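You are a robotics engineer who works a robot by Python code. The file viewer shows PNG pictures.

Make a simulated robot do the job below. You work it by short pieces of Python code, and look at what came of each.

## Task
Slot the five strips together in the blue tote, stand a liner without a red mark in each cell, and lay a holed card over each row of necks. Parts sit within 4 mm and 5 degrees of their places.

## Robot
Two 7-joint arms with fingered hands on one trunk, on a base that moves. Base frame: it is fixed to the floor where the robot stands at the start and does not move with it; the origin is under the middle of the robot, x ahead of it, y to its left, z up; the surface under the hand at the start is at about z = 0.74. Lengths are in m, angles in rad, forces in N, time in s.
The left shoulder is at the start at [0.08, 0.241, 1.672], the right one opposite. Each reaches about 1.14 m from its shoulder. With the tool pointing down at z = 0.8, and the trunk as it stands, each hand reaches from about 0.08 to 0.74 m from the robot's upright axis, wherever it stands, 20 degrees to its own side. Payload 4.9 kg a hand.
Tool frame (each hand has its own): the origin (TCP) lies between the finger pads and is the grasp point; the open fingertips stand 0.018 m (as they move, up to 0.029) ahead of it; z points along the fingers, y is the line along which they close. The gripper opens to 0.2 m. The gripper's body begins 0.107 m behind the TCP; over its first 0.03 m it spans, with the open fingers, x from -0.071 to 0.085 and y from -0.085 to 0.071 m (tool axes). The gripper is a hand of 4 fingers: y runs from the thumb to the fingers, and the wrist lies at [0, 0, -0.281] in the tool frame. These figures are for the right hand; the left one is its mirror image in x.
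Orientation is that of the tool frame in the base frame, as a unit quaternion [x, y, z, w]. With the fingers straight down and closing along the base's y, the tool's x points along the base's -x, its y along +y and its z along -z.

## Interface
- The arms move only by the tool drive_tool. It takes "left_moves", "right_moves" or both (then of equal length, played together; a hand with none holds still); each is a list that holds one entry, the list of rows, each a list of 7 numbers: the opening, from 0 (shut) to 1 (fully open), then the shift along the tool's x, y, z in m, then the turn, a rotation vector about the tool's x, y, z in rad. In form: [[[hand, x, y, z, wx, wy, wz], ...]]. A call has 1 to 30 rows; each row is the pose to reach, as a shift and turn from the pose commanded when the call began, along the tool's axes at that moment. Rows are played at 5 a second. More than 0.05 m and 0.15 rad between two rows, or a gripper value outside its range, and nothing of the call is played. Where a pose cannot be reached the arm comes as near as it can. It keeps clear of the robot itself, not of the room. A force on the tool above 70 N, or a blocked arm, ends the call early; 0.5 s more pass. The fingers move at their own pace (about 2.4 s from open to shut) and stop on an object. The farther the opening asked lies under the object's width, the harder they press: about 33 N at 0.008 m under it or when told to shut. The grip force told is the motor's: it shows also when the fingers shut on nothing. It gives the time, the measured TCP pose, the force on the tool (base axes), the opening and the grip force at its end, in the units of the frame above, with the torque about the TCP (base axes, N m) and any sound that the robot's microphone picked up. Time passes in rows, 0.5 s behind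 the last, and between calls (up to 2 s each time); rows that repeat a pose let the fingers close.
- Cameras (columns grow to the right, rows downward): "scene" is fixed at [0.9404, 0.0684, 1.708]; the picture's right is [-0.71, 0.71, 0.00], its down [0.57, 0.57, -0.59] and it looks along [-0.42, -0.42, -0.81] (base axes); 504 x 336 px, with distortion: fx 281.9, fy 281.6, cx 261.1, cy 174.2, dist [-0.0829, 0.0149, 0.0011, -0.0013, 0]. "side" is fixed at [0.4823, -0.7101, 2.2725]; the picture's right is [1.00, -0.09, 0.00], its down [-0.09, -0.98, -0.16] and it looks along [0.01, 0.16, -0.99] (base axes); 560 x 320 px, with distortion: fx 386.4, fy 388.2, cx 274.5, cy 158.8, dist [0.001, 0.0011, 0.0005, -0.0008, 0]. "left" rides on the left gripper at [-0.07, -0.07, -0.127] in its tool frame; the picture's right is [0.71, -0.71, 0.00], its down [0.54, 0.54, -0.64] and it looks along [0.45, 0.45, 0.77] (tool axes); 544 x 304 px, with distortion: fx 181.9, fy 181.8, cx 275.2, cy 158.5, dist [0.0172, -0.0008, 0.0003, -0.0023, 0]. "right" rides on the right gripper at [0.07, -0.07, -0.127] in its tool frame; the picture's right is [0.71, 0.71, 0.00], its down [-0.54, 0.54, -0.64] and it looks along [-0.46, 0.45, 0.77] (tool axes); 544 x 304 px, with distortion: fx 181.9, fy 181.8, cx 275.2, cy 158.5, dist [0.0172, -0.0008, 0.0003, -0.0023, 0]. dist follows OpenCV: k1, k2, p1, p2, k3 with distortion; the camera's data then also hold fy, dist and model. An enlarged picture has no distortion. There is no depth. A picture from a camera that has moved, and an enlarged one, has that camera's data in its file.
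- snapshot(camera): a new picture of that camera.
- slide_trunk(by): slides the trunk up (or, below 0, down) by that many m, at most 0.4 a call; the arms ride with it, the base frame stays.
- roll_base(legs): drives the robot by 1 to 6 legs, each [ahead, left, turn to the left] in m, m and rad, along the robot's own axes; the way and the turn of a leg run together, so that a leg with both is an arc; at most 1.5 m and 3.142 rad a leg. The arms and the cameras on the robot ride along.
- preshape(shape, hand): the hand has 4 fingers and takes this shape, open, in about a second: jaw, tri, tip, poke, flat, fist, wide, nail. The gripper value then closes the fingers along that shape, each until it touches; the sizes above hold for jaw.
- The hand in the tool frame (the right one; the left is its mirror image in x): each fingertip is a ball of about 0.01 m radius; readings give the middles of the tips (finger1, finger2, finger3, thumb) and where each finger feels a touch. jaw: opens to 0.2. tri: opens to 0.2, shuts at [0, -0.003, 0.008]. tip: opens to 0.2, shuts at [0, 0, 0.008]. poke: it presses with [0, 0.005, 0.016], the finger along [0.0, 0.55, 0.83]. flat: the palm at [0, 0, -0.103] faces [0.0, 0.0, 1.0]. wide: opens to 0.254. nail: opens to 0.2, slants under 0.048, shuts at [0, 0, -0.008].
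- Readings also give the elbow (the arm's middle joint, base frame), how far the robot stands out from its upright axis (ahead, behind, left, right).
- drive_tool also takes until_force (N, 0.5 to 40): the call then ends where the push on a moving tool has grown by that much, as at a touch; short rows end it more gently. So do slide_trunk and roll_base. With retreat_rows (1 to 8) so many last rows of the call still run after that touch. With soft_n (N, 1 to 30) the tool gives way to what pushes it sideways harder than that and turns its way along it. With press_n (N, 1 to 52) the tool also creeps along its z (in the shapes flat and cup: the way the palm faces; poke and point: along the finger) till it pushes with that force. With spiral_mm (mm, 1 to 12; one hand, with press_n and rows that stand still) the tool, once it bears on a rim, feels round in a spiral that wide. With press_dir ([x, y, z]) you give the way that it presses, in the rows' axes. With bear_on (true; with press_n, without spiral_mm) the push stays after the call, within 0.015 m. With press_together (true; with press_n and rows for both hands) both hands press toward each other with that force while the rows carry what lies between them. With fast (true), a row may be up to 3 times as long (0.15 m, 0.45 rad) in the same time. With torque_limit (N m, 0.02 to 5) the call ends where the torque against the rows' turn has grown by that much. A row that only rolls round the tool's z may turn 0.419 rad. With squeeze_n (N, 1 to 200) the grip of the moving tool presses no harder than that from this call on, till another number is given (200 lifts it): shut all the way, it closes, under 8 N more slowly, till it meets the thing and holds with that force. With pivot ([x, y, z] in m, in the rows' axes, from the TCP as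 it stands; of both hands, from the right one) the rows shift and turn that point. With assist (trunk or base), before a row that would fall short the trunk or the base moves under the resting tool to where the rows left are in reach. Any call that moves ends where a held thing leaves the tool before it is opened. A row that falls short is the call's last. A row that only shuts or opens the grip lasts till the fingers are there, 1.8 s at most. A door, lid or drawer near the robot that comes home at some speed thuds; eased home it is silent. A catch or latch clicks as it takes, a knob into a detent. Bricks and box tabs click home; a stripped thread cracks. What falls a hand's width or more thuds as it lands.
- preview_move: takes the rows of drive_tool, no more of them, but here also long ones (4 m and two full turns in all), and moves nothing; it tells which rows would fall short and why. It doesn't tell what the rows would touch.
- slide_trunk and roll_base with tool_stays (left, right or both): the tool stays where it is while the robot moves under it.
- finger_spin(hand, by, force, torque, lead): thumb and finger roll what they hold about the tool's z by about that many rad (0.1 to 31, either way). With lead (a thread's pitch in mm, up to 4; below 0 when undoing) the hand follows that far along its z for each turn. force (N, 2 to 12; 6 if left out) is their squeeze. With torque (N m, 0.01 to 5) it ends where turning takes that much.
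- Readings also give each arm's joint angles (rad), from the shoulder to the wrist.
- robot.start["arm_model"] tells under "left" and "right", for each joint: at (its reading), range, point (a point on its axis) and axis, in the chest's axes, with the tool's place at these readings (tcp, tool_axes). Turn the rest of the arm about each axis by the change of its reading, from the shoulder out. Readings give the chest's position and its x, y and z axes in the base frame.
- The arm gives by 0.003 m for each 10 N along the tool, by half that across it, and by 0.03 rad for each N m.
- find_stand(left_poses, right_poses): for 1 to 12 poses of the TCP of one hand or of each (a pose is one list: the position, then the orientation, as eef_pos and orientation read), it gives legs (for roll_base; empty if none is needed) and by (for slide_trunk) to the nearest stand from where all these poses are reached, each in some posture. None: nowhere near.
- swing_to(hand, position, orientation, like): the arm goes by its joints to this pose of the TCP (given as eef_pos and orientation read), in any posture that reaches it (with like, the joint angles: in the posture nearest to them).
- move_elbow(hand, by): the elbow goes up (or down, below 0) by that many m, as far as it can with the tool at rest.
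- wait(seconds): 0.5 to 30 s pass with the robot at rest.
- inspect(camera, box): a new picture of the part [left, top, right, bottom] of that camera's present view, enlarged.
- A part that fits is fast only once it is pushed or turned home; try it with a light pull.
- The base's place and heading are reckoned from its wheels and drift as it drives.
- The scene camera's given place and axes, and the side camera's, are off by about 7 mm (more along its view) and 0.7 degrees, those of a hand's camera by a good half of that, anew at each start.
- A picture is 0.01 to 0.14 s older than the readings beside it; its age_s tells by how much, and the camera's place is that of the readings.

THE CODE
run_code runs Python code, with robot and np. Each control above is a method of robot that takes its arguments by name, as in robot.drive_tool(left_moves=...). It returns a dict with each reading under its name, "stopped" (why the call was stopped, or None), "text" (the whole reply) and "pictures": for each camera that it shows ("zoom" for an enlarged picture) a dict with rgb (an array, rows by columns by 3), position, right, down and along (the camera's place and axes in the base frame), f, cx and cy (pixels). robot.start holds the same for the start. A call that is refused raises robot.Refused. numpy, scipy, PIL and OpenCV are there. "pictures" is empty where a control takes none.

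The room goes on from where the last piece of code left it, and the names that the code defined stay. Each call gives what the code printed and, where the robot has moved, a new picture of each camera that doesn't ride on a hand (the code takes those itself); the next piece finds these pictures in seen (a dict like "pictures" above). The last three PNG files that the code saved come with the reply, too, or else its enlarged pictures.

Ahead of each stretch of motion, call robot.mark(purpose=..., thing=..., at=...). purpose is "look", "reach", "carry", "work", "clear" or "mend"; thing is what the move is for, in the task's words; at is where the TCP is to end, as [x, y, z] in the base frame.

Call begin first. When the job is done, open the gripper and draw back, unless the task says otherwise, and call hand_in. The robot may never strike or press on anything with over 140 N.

Request:
begin()

```text
The code runs in /workdir/runs/start0.
time: 0.0
left_eef_pos: [0.5847, -0.0632, 1.1215]
left_orientation: [0.0, 1.0, 0.0, -0.001]
left_ft_force: [-0.2, -0.3, 0.3]
left_moment: [-0.03, -0.01, 0.02]
left_width: 0.1997
left_grip_force: 0.2
left_shape: jaw
left_fingertips: [[-0.1101, -0.0001, 0.0077], [0.0002, 0.1099, 0.0072], [0.11, 0.0005, 0.0071], [0.0001, -0.1095, 0.0084]]
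left_joint angles: [-0.665, 0.358, 0.161, 1.656, -0.061, -2.007, 2.059]
left_elbow: [0.2396, 0.1263, 1.2688]
right_eef_pos: [0.2396, -0.7217, 1.0279]
right_orientation: [0.0, 1.0, 0.0, -0.001]
right_ft_force: [-0.7, 0.4, 0.2]
right_moment: [0.04, 0.05, 0.05]
right_width: 0.1999
right_grip_force: 0.0
right_shape: jaw
right_fingertips: [[0.1083, -0.0004, 0.0077], [0.0004, 0.1096, 0.008], [-0.1083, 0.0, 0.0079], [-0.0001, -0.1108, 0.0068]]
right_joint angles: [-0.796, -0.754, 1.4, 1.733, 0.74, -1.573, -2.108]
right_elbow: [-0.1019, -0.4863, 1.341]
trunk travel left (down, up): [-0.69, 0.15]
robot x, y, heading: [0.003, -0.0001, 0.002]
stands out: [0.705, 0.3, 0.346, 0.844]
chest position: [0.003, -0.0043, 1.672]
chest axes: [[1.0, 0.0, -0.002], [0.0, 1.0, 0.0028], [0.002, -0.0028, 1.0]]
at 0 s; pictures: scene, side
```

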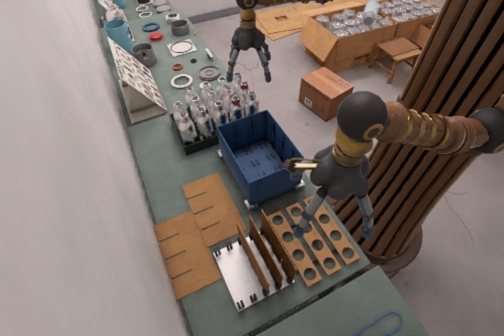

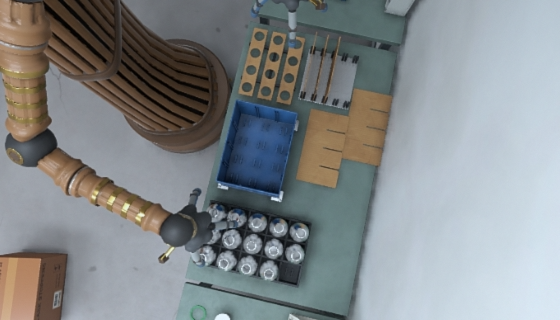

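```python
import json, numpy as np
from PIL import Image
print(robot.start.keys())
for k,v in robot.start.items():
    if k not in ('pictures','text'): print(k, v)
for c,p in robot.start['pictures'].items():
    print(c, {k:(v if k!='rgb' else v.shape) for k,v in p.items()})
r=robot.inspect(camera='side', box=[200,10,410,130])
print(r['text'])
print({k:(v if k!='rgb' else v.shape) for k,v in r['pictures']['zoom'].items()})
r=robot.inspect(camera='side', box=[200,90,410,210])
r=robot.inspect(camera='side', box=[170,190,340,300])
```

```text
dict_keys(['stopped', 'text', 'time', 'left_eef_pos', 'left_orientation', 'left_ft_force', 'left_moment', 'left_width', 'left_grip_force', 'left_shape', 'left_fingertips', 'left_joint angles', 'left_elbow', 'right_eef_pos', 'right_orientation', 'right_ft_force', 'right_moment', 'right_width', 'right_grip_force', 'right_shape', 'right_fingertips', 'right_joint angles', 'right_elbow', 'trunk travel left (down, up)', 'robot x, y, heading', 'stands out', 'chest position', 'chest axes', 'pictures', 'arm_model'])
stopped None
time 0.0
left_eef_pos [0.5847, -0.0632, 1.1215]
left_orientation [0.0, 1.0, 0.0, -0.001]
left_ft_force [-0.2, -0.3, 0.3]
left_moment [-0.03, -0.01, 0.02]
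left_width 0.1997
left_grip_force 0.2
left_shape jaw
left_fingertips [[-0.1101, -0.0001, 0.0077], [0.0002, 0.1099, 0.0072], [0.11, 0.0005, 0.0071], [0.0001, -0.1095, 0.0084]]
left_joint angles [-0.665, 0.358, 0.161, 1.656, -0.061, -2.007, 2.059]
left_elbow [0.2396, 0.1263, 1.2688]
right_eef_pos [0.2396, -0.7217, 1.0279]
right_orientation [0.0, 1.0, 0.0, -0.001]
right_ft_force [-0.7, 0.4, 0.2]
right_moment [0.04, 0.05, 0.05]
right_width 0.1999
right_grip_force 0.0
right_shape jaw
right_fingertips [[0.1083, -0.0004, 0.0077], [0.0004, 0.1096, 0.008], [-0.1083, 0.0, 0.0079], [-0.0001, -0.1108, 0.0068]]
right_joint angles [-0.796, -0.754, 1.4, 1.733, 0.74, -1.573, -2.108]
right_elbow [-0.1019, -0.4863, 1.341]
trunk travel left (down, up) [-0.69, 0.15]
robot x, y, heading [0.003, -0.0001, 0.002]
stands out [0.705, 0.3, 0.346, 0.844]
chest position [0.003, -0.0043, 1.672]
chest axes [[1.0, 0.0, -0.002], [0.0, 1.0, 0.0028], [0.002, -0.0028, 1.0]]
arm_model {'left': {'at': [-0.66462, 0.35762, 0.16022, 1.65579, -0.06056, -2.00678, 2.05949], 'range': [[-1.8675, 1.8675], [-1.15192, 2.16421], [-2.56563, 2.56563], [0.03491, 2.56563], [-2.86234, 2.86234], [-2.00713, 2.00713], [-3.00197, 3.00197]], 'point': [[0.0765, 0.2459, 0.1099], [0.0767, 0.2456, -0.0004], [0.114, 0.2162, -0.1259], [0.235, 0.1295, -0.4043], [0.3549, 0.0629, -0.3854], [0.5792, -0.056, -0.2656], [0.5794, -0.0563, -0.3356]], 'axis': [[-0.002, 0.0028, 1.0], [-0.6168, -0.7872, 0.001], [-0.2774, 0.2185, 0.9356], [-0.4913, -0.8691, 0.0573], [-0.7991, 0.4236, -0.4266], [-0.4694, -0.883, 0.0025], [-0.0029, 0.0044, 1.0]], 'slides': [False, False, False, False, False, False, False], 'tcp': [0.58, -0.0572, -0.5463], 'tool_axes': [[-1.0, 0.0, -0.0029], [0.0, 1.0, -0.0044], [0.0029, -0.0044, -1.0]]}, 'right': {'at': [-0.79622, -0.75433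, 1.39906, 1.73346, 0.74002, -1.57237, -2.10871], 'range': [[-1.8675, 1.8675], [-1.15192, 2.16421], [-2.56563, 2.56563], [0.03491, 2.56563], [-2.86234, 2.86234], [-2.00713, 2.00713], [-3.00197, 3.00197]], 'point': [[0.0765, -0.236, 0.1113], [0.0767, -0.2363, 0.001], [0.0127, -0.3022, -0.0968], [-0.104, -0.4809, -0.3295], [-0.0049, -0.5728, -0.3592], [0.2361, -0.7168, -0.3576], [0.2363, -0.7171, -0.4276]], 'axis': [[0.002, -0.0028, -1.0], [0.7147, -0.6994, 0.0033], [-0.4775, -0.4914, -0.7283], [-0.3814, -0.6308, 0.6757], [0.8584, -0.513, 0.0057], [-0.513, -0.8584, 0.002], [0.0025, -0.0038, -1.0]], 'slides': [False, False, False, False, False, False, False], 'tcp': [0.2368, -0.7179, -0.6383], 'tool_axes': [[-1.0, 0.0007, -0.0025], [0.0007, 1.0, -0.0038], [0.0025, -0.0038, -1.0]]}}
scene {'position': array([0.9404, 0.0684, 1.708 ]), 'right': array([-0.7085,  0.7057,  0.    ]), 'down': array([ 0.5705,  0.5728, -0.5886]), 'along': array([-0.4154, -0.4171, -0.8084]), 'f': 281.9, 'cx': 261.1, 'cy': 174.2, 'fy': 281.6, 'dist': array([-0.0829,  0.0149,  0.0011, -0.0013,  0.    ]), 'model': 'radial', 'age_s': 0.072, 'rgb': (336, 504, 3)}
right {'position': array([ 0.1721, -0.7936,  1.1533]), 'right': array([-0.7066,  0.7076,  0.003 ]), 'down': array([0.5435, 0.54  , 0.6427]), 'along': array([ 0.4532,  0.4558, -0.7661]), 'f': 181.9, 'cx': 275.2, 'cy': 158.5, 'fy': 181.8, 'dist': array([ 0.0172, -0.0008,  0.0003, -0.0023,  0.    ]), 'model': 'radial', 'age_s': 0.049, 'rgb': (304, 544, 3)}
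left {'position': array([ 0.6546, -0.1338,  1.249 ]), 'right': array([-0.7067, -0.7075,  0.0015]), 'down': array([-0.5413,  0.5421,  0.6427]), 'along': array([-0.4556,  0.4535, -0.7661]), 'f': 181.9, 'cx': 275.2, 'cy': 158.5, 'fy': 181.8, 'dist': array([ 0.0172, -0.0008,  0.0003, -0.0023,  0.    ]), 'model': 'radial', 'age_s': 0.046, 'rgb': (304, 544, 3)}
side {'position': array([ 0.4823, -0.7101,  2.2725]), 'right': array([ 0.9963, -0.0862,  0.    ]), 'down': array([-0.0852, -0.9839, -0.1569]), 'along': array([ 0.0135,  0.1563, -0.9876]), 'f': 386.4, 'cx': 274.5, 'cy': 158.8, 'fy': 388.2, 'dist': array([ 0.001 ,  0.0011,  0.0005, -0.0008,  0.    ]), 'model': 'radial', 'age_s': 0.09, 'rgb': (320, 560, 3)}
2.66 times; it has an f, cx and cy of its own
{'position': array([ 0.4823, -0.7101,  2.2725]), 'right': array([ 0.9963, -0.0862,  0.    ]), 'down': array([-0.0852, -0.9839, -0.1569]), 'along': array([ 0.0135,  0.1563, -0.9876]), 'f': 1028.1, 'cx': 198.4, 'cy': 394.3, 'age_s': 0.09, 'rgb': (318, 560, 3)}
at 0 s; pictures: 002_zoom.png, 003_zoom.png, 004_zoom.png
```

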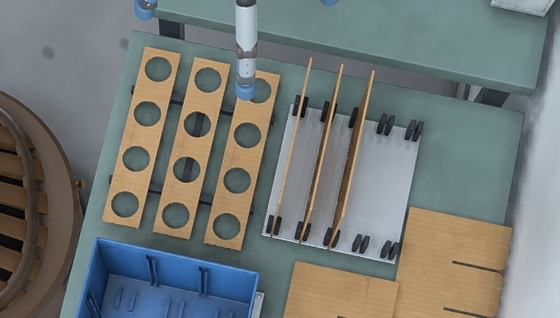

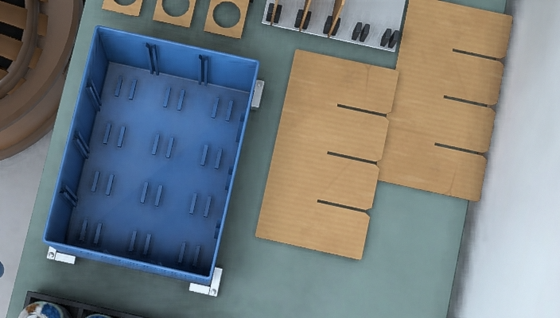

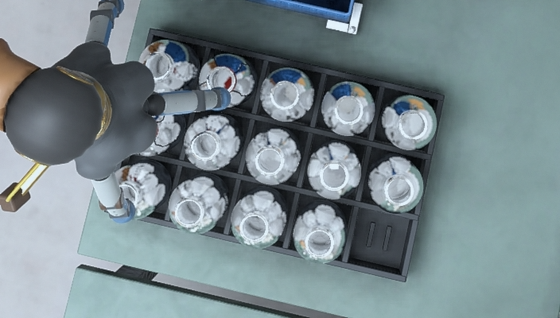

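```python
r=robot.inspect(camera='scene', box=[140,160,320,320])
r=robot.inspect(camera='scene', box=[200,100,320,210])
r=robot.inspect(camera='scene', box=[160,65,270,160])
```

```text
at 0 s; pictures: 005_zoom.png, 006_zoom.png, 007_zoom.png
```

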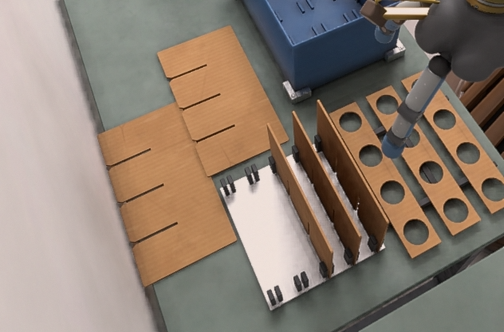

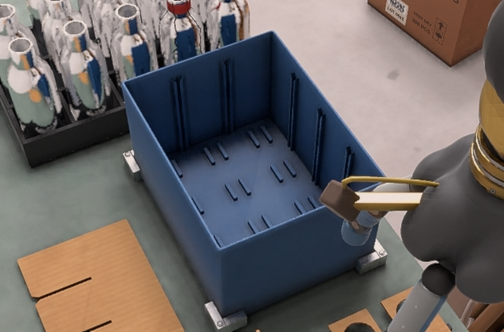

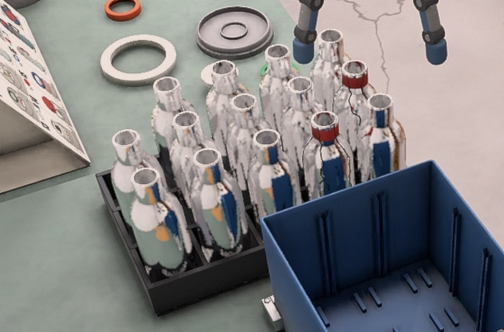

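```python
def save(p,name,s=1):
    im=Image.fromarray(p['rgb'] if isinstance(p,dict) else p)
    if s!=1: im=im.resize((int(im.width*s),int(im.height*s)),Image.LANCZOS)
    im.save(name)
save(robot.start['pictures']['left'],'l.png',2)
save(robot.start['pictures']['right'],'r.png',2)
```

```text
at 0 s; pictures: l.png, r.png
```

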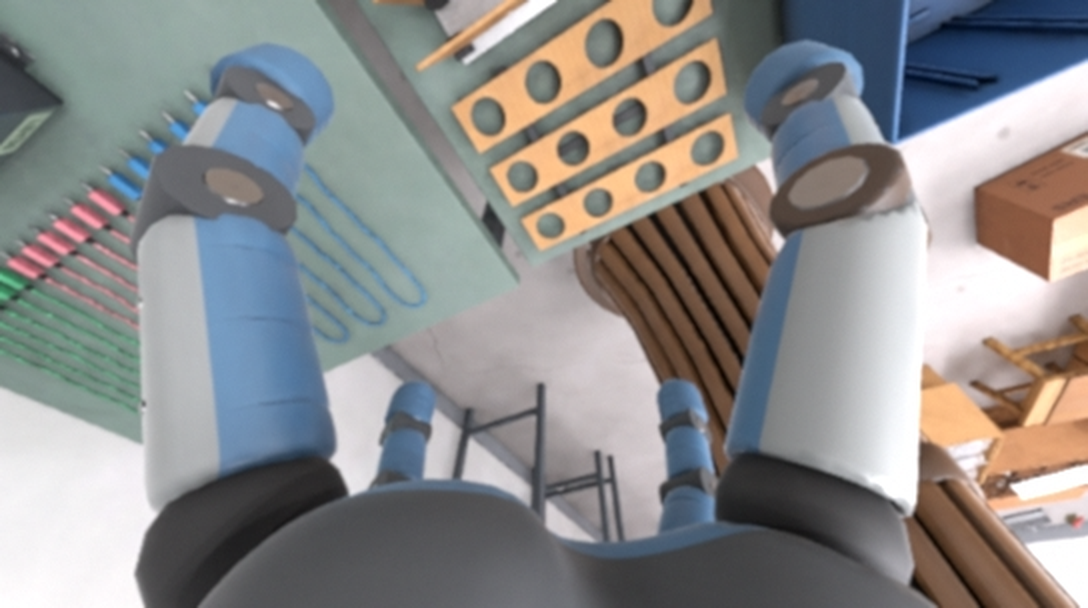

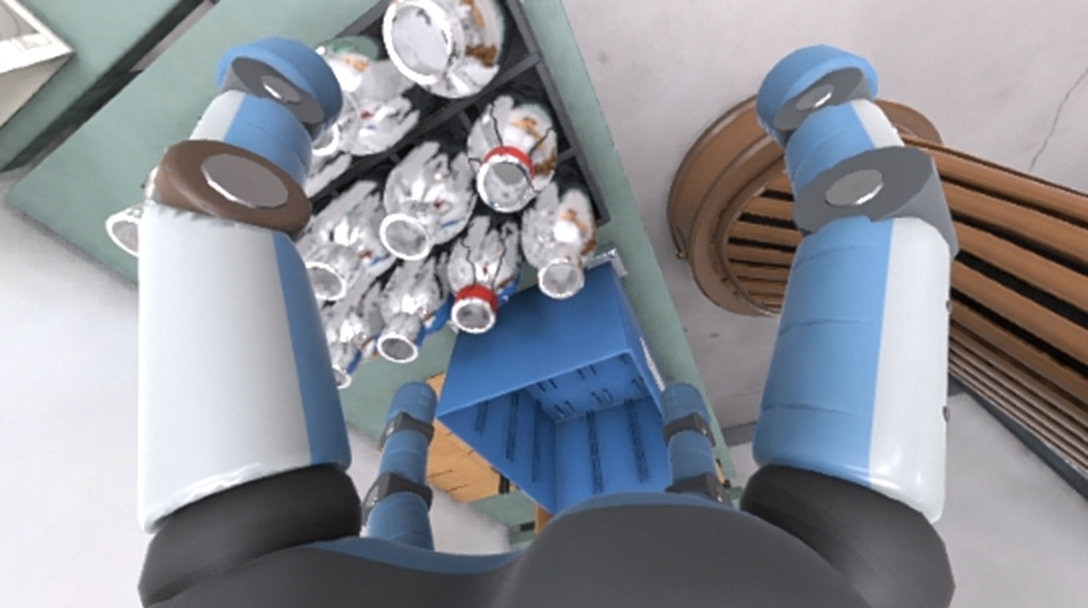

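```python
Z={}
def zoom(cam,box,name,s=2):
    r=robot.inspect(camera=cam, box=box)
    p=r['pictures']['zoom']; Z[name]=p
    save(p,name+'.png',s)
    print(name,r['text'],p['rgb'].shape,p['f'],p['cx'],p['cy'])
    return p
zoom('side',[290,80,400,195],'s_long')
zoom('scene',[145,165,250,305],'c_long')
zoom('scene',[205,200,305,315],'c_rack')
```

```text
s_long 2.78 times; it has an f, cx and cy of its own (318, 560, 3) 1073.1 83.9 218.0
c_long 2.30 times; it has an f, cx and cy of its own (332, 504, 3) 649.0 402.2 21.4
c_rack 2.81 times; it has an f, cx and cy of its own (332, 504, 3) 791.6 269.1 -72.8
at 0 s; pictures: s_long.png, c_long.png, c_rack.png
```

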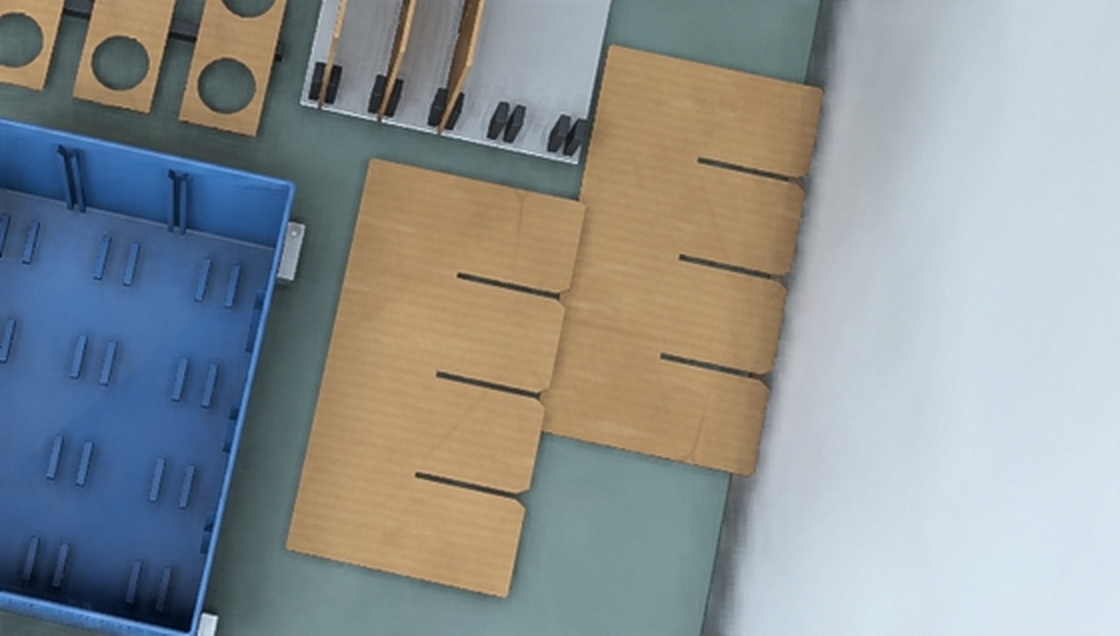

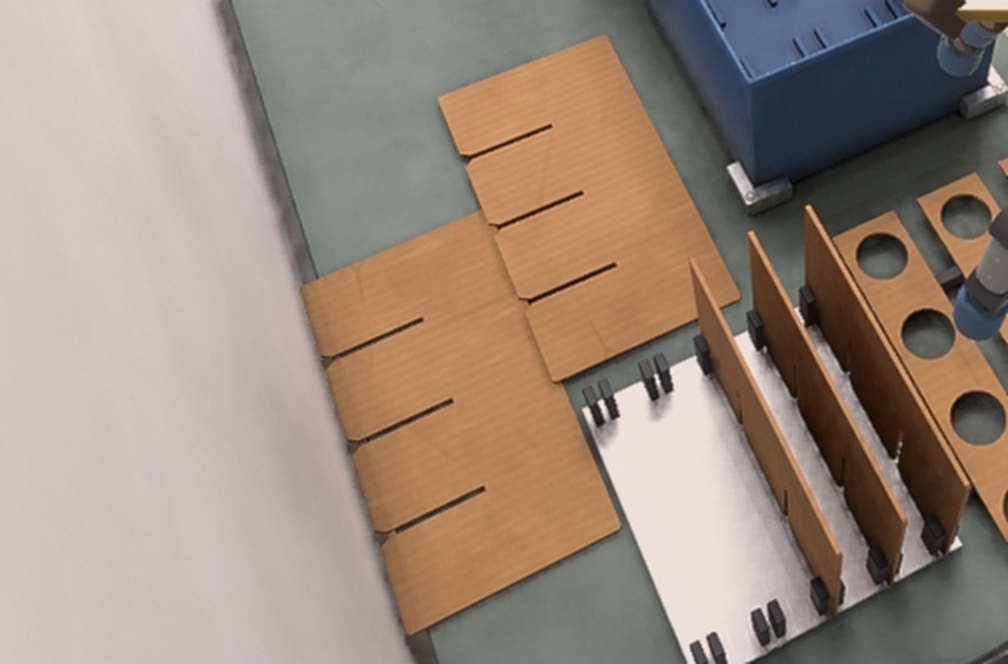

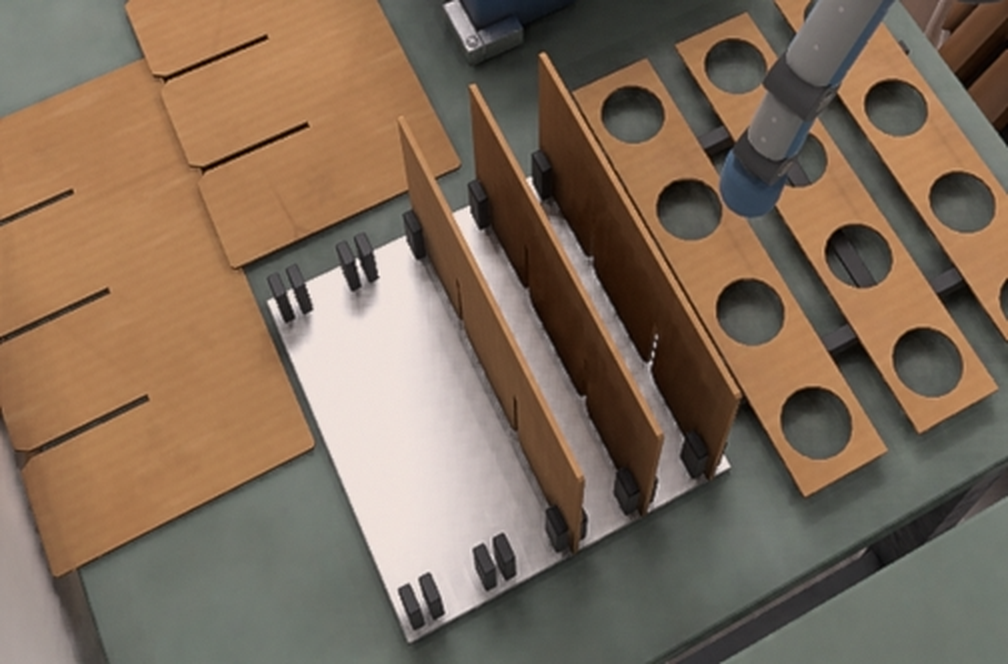

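```python
import cv2
from scipy.spatial.transform import Rotation as Rot
def camR(p): return np.array([p['right'],p['down'],p['along']],float)
def ray(p,uv):
    uv=np.array(uv,float)
    fy=p.get('fy',p['f'])
    if 'dist' in p and p['dist'] is not None:
        K=np.array([[p['f'],0,p['cx']],[0,fy,p['cy']],[0,0,1]])
        xy=cv2.undistortPoints(uv.reshape(1,1,2),K,np.array(p['dist'],float)).ravel()
    else: xy=np.array([(uv[0]-p['cx'])/p['f'],(uv[1]-p['cy'])/fy])
    d=camR(p).T@np.array([xy[0],xy[1],1.]); return np.array(p['position'],float),d/np.linalg.norm(d)
def onz(p,uv,z):
    o,d=ray(p,uv); return o+d*(z-o[2])/d[2]
def proj(p,X):
    X=np.atleast_2d(np.array(X,float)); c=(X-np.array(p['position']))@camR(p).T
    x=c[:,0]/c[:,2]; y=c[:,1]/c[:,2]
    if 'dist' in p and p['dist'] is not None:
        k1,k2,p1,p2,k3=p['dist']; r2=x*x+y*y; f=1+k1*r2+k2*r2*r2+k3*r2**3
        x,y=x*f+2*p1*x*y+p2*(r2+2*x*x), y*f+p1*(r2+2*y*y)+2*p2*x*y
    return np.stack([p['f']*x+p['cx'],p.get('fy',p['f'])*y+p['cy']],1)
def tri(obs):
    A=np.zeros((3,3));b=np.zeros(3); rs=[]
    for p,uv in obs:
        o,d=ray(p,uv); M=np.eye(3)-np.outer(d,d); A+=M; b+=M@o; rs.append((o,M))
    X=np.linalg.solve(A,b); return X,[float(np.linalg.norm(M@(X-o))) for o,M in rs]
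np.set_printoptions(precision=4,suppress=True,linewidth=160)
h=lambda *a:(np.array(a)+.5)/2-.5
S=Z['s_long'];C=Z['c_long']
pts={'A_near_l':((372,158),(740,299)),'A_far_l':((586,203),(555,382)),'A_near_r':((287,548),(607,35)),'A_far_r':((508,597),(438,96)),
'B_near_l':((610,45),(621,528)),'B_far_l':((823,89),(408,635)),'B_far_r':((753,476),(302,286)),
'Aslot1':((458,275),(615,265)),'Aslot2':((437,374),(582,193)),'Aslot3':((416,474),(551,126)),
'Bslot1':((698,160),(485,488)),'Bslot2':((680,257),(453,400)),'Bslot3':((661,356),(423,320))}
for k,(a,b) in pts.items():
    X,e=tri([(S,h(*a)),(C,h(*b))]); print(k,X,np.round(e,4),onz(S,h(*a),0.743),onz(C,h(*b),0.743))
zoom('side',[210,95,310,205],'s_tote')
zoom('side',[230,20,370,110],'s_cards')
zoom('scene',[205,105,310,210],'c_tote')
```

```text
A_near_l [ 0.6675 -0.2792  0.7629] [0.0008 0.0008] [ 0.6707 -0.274   0.743 ] [ 0.661  -0.2861  0.743 ]
A_far_l [ 0.8156 -0.3269  0.7688] [0.0026 0.0026] [ 0.8238 -0.3215  0.743 ] [ 0.8099 -0.3364  0.743 ]
A_near_r [ 0.5769 -0.5558  0.76  ] [0.0034 0.0034] [ 0.5809 -0.5559  0.743 ] [ 0.5674 -0.5653  0.743 ]
A_far_r [ 0.7269 -0.6043  0.7674] [0.004 0.004] [ 0.7346 -0.6044  0.743 ] [ 0.7178 -0.6195  0.743 ]
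B_near_l [ 0.8484 -0.21    0.7667] [0.0016 0.0016] [ 0.8556 -0.2029  0.743 ] [ 0.8447 -0.2162  0.743 ]
B_far_l [ 0.9967 -0.2571  0.7695] [0.0031 0.0031] [ 1.0088 -0.2502  0.743 ] [ 0.9953 -0.2648  0.743 ]
B_far_r [ 0.9094 -0.5337  0.764 ] [0.0047 0.0047] [ 0.9199 -0.533   0.743 ] [ 0.9044 -0.5446  0.743 ]
Aslot1 [ 0.7194 -0.3712  0.7642] [0.0018 0.0018] [ 0.7243 -0.3673  0.743 ] [ 0.7129 -0.3802  0.743 ]
Aslot2 [ 0.6965 -0.4417  0.7634] [0.0021 0.0021] [ 0.7012 -0.4391  0.743 ] [ 0.6894 -0.4516  0.743 ]
Aslot3 [ 0.6738 -0.5121  0.7631] [0.0023 0.0023] [ 0.6784 -0.5106  0.743 ] [ 0.6661 -0.5233  0.743 ]
Bslot1 [ 0.9007 -0.3012  0.7659] [0.0029 0.0029] [ 0.9098 -0.2962  0.743 ] [ 0.8971 -0.3088  0.743 ]
Bslot2 [ 0.8786 -0.3715  0.7652] [0.0033 0.0033] [ 0.8875 -0.3679  0.743 ] [ 0.8742 -0.3802  0.743 ]
Bslot3 [ 0.8568 -0.4421  0.7625] [0.0032 0.0032] [ 0.8647 -0.4399  0.743 ] [ 0.8522 -0.451   0.743 ]
s_tote 2.91 times; it has an f, cx and cy of its own (318, 560, 3) 1122.9 322.0 184.5
s_cards 3.55 times; it has an f, cx and cy of its own (318, 560, 3) 1370.5 189.2 490.5
c_tote 3.13 times; it has an f, cx and cy of its own (332, 504, 3) 883.1 263.2 219.0
at 0 s; pictures: s_tote.png, s_cards.png, c_tote.png
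```

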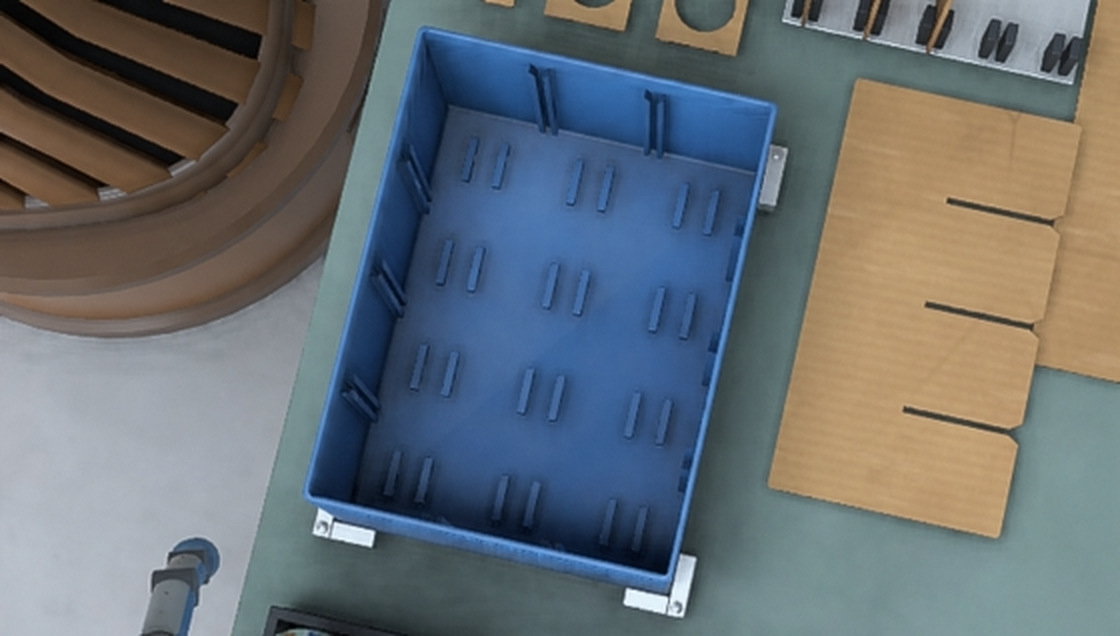

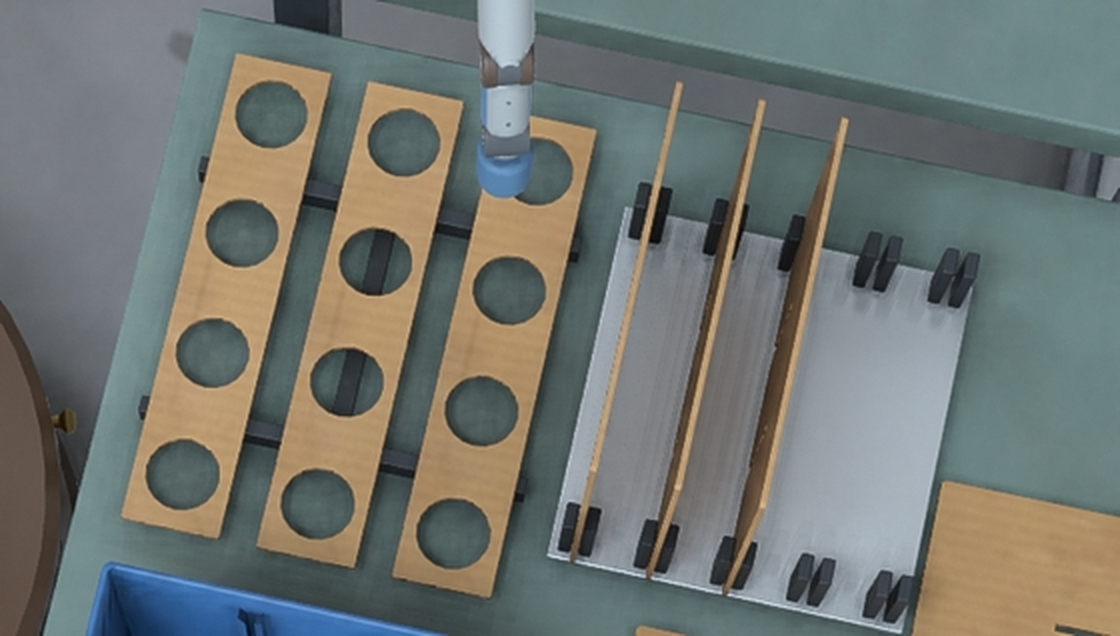

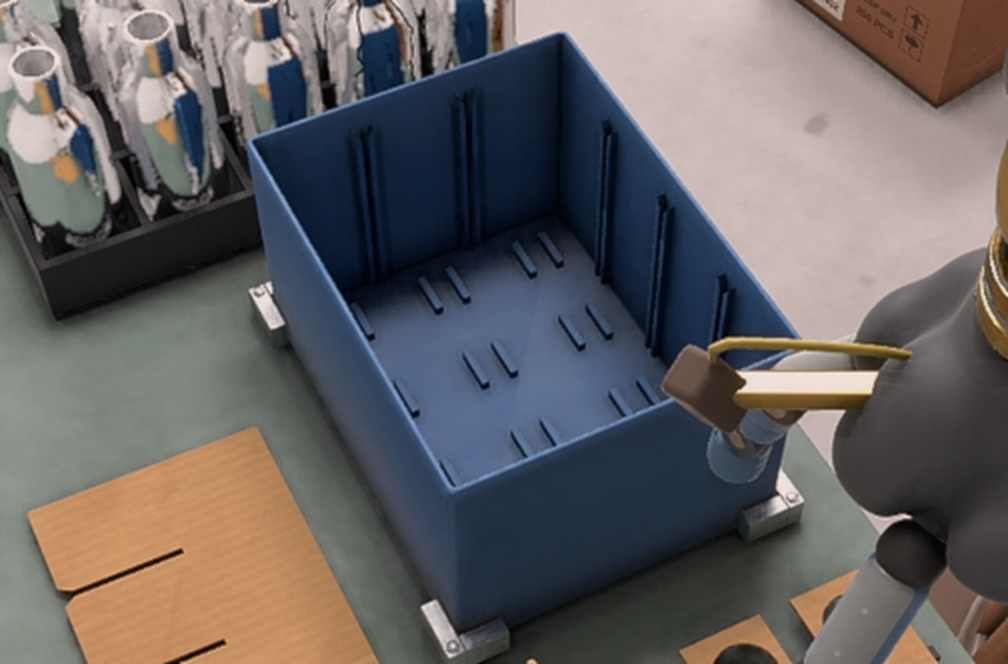

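```python
zoom('scene',[150,260,260,336],'c_gap')
zoom('side',[340,0,450,100],'s_gap')
zoom('side',[300,240,420,320],'s_gap2')
```

```text
c_gap 4.07 times; it has an f, cx and cy of its own (332, 504, 3) 1146.0 488.1 -351.5
s_gap 3.19 times; it has an f, cx and cy of its own (318, 560, 3) 1232.9 -105.1 504.8
s_gap2 4.00 times; it has an f, cx and cy of its own (318, 560, 3) 1545.9 -62.4 -323.5
at 0 s; pictures: c_gap.png, s_gap.png, s_gap2.png
```

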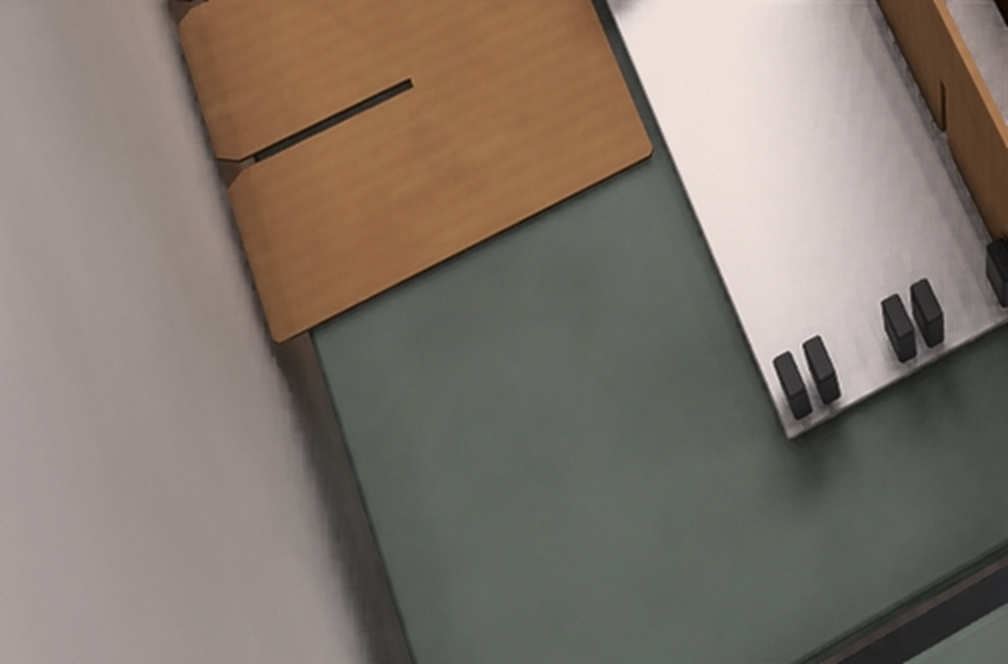

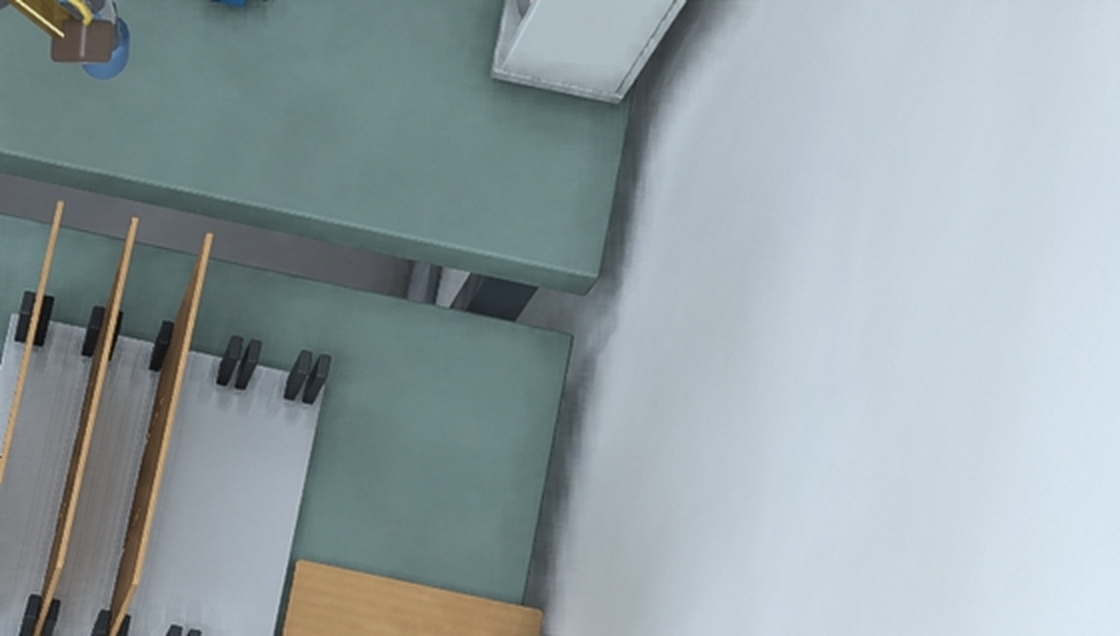

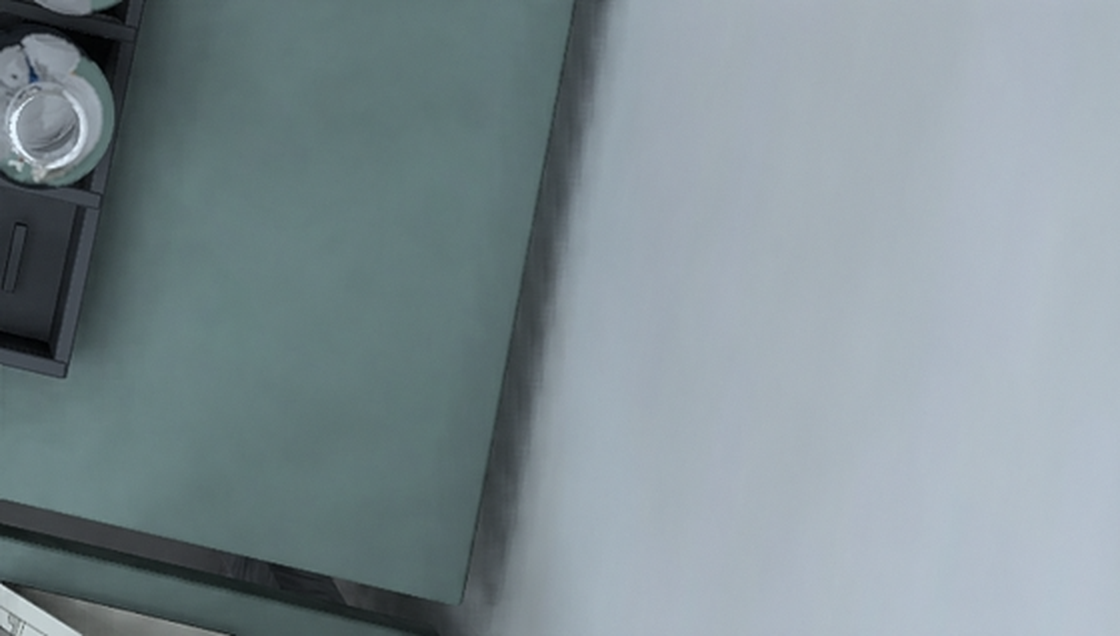

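```python
zoom('scene',[280,170,390,250],'c_lh')
zoom('scene',[215,30,285,90],'c_rh')
zoom('side',[150,180,250,275],'s_rh')
```

```text
c_lh 4.05 times; it has an f, cx and cy of its own (332, 504, 3) 1140.9 -53.8 17.5
c_rh 5.26 times; it has an f, cx and cy of its own (332, 504, 3) 1483.1 311.2 779.0
s_rh 3.37 times; it has an f, cx and cy of its own (318, 560, 3) 1301.4 530.5 -71.1
at 0 s; pictures: c_lh.png, c_rh.png, s_rh.png
```

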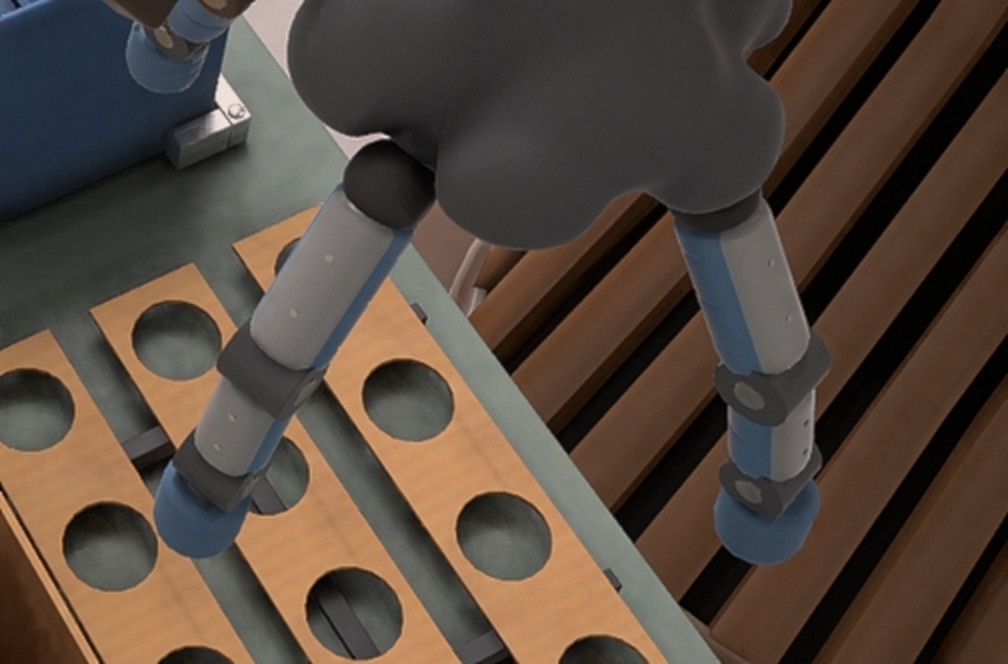

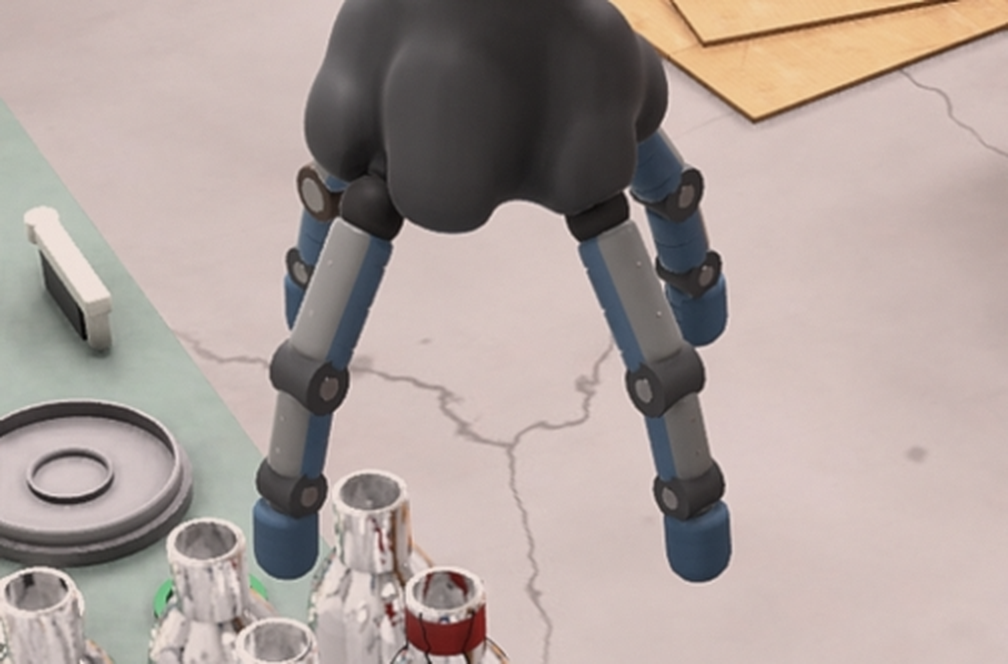

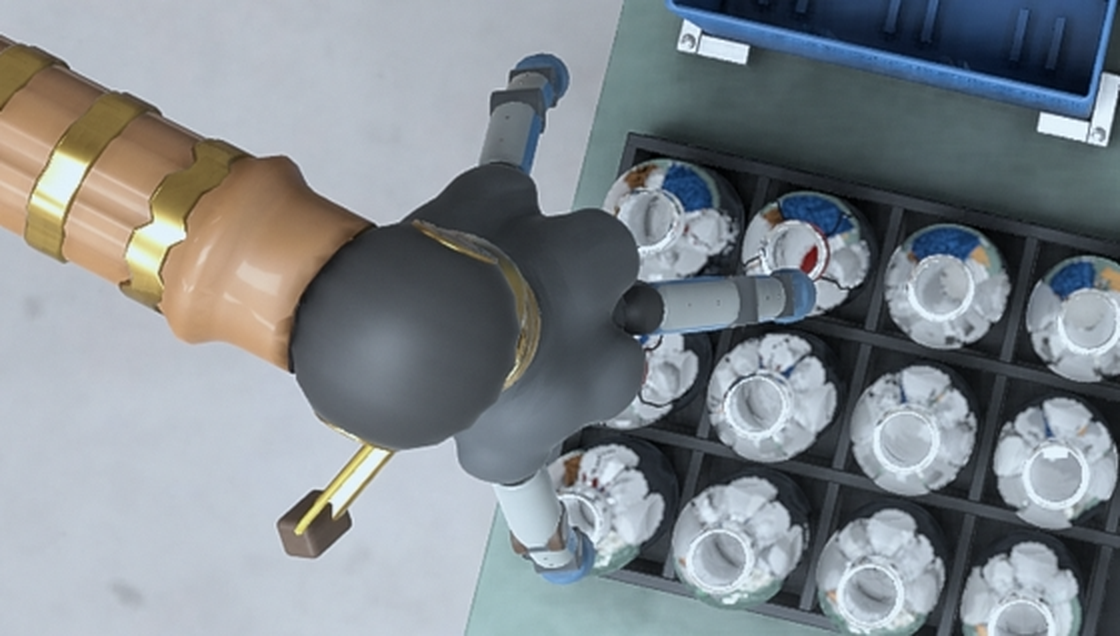

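```python
th=np.radians(-18.0); U=np.array([np.cos(th),np.sin(th),0]);V=np.array([-np.sin(th),np.cos(th),0])
uv=lambda X:np.array([np.dot(X,U),np.dot(X,V),X[2]])
G=Z['s_gap']
for q,z in [((410,280),0),((438,280),0.08),((572,336),0.74),((524,604),0.74)]:
    print(q,uv(onz(G,h(*q),z)))
G=Z['s_gap2']
for q,z in [((462,603),0.74),((577,0),0.74)]: print(q,uv(onz(G,h(*q),z)))
print(uv(onz(S,h(823,89),0.744)),uv(onz(S,h(753,476),0.744)))
zoom('side',[365,28,400,50],'s_skirt')
zoom('left',[200,0,400,135],'l_cards')
zoom('right',[150,0,400,270],'r_tote')
```

```text
(410, 280) [1.0242 0.6676 0.    ]
(438, 280) [1.0378 0.6316 0.08  ]
(572, 336) [1.0227 0.2644 0.74  ]
(524, 604) [1.025  0.0768 0.74  ]
(462, 603) [ 1.0272 -0.8079  0.74  ]
(577, 0) [ 1.0268 -0.522   0.74  ]
[1.0365 0.0734 0.744 ] [ 1.0393 -0.2228  0.744 ]
s_skirt 14.47 times; it has an f, cx and cy of its own (318, 560, 3) 5589.5 -1284.3 1885.2
l_cards 2.30 times; it has an f, cx and cy of its own (307, 544, 3) 418.8 214.8 360.9
r_tote 1.15 times; it has an f, cx and cy of its own (307, 544, 3) 208.8 271.5 179.9
at 0 s; pictures: s_skirt.png, l_cards.png, r_tote.png
```

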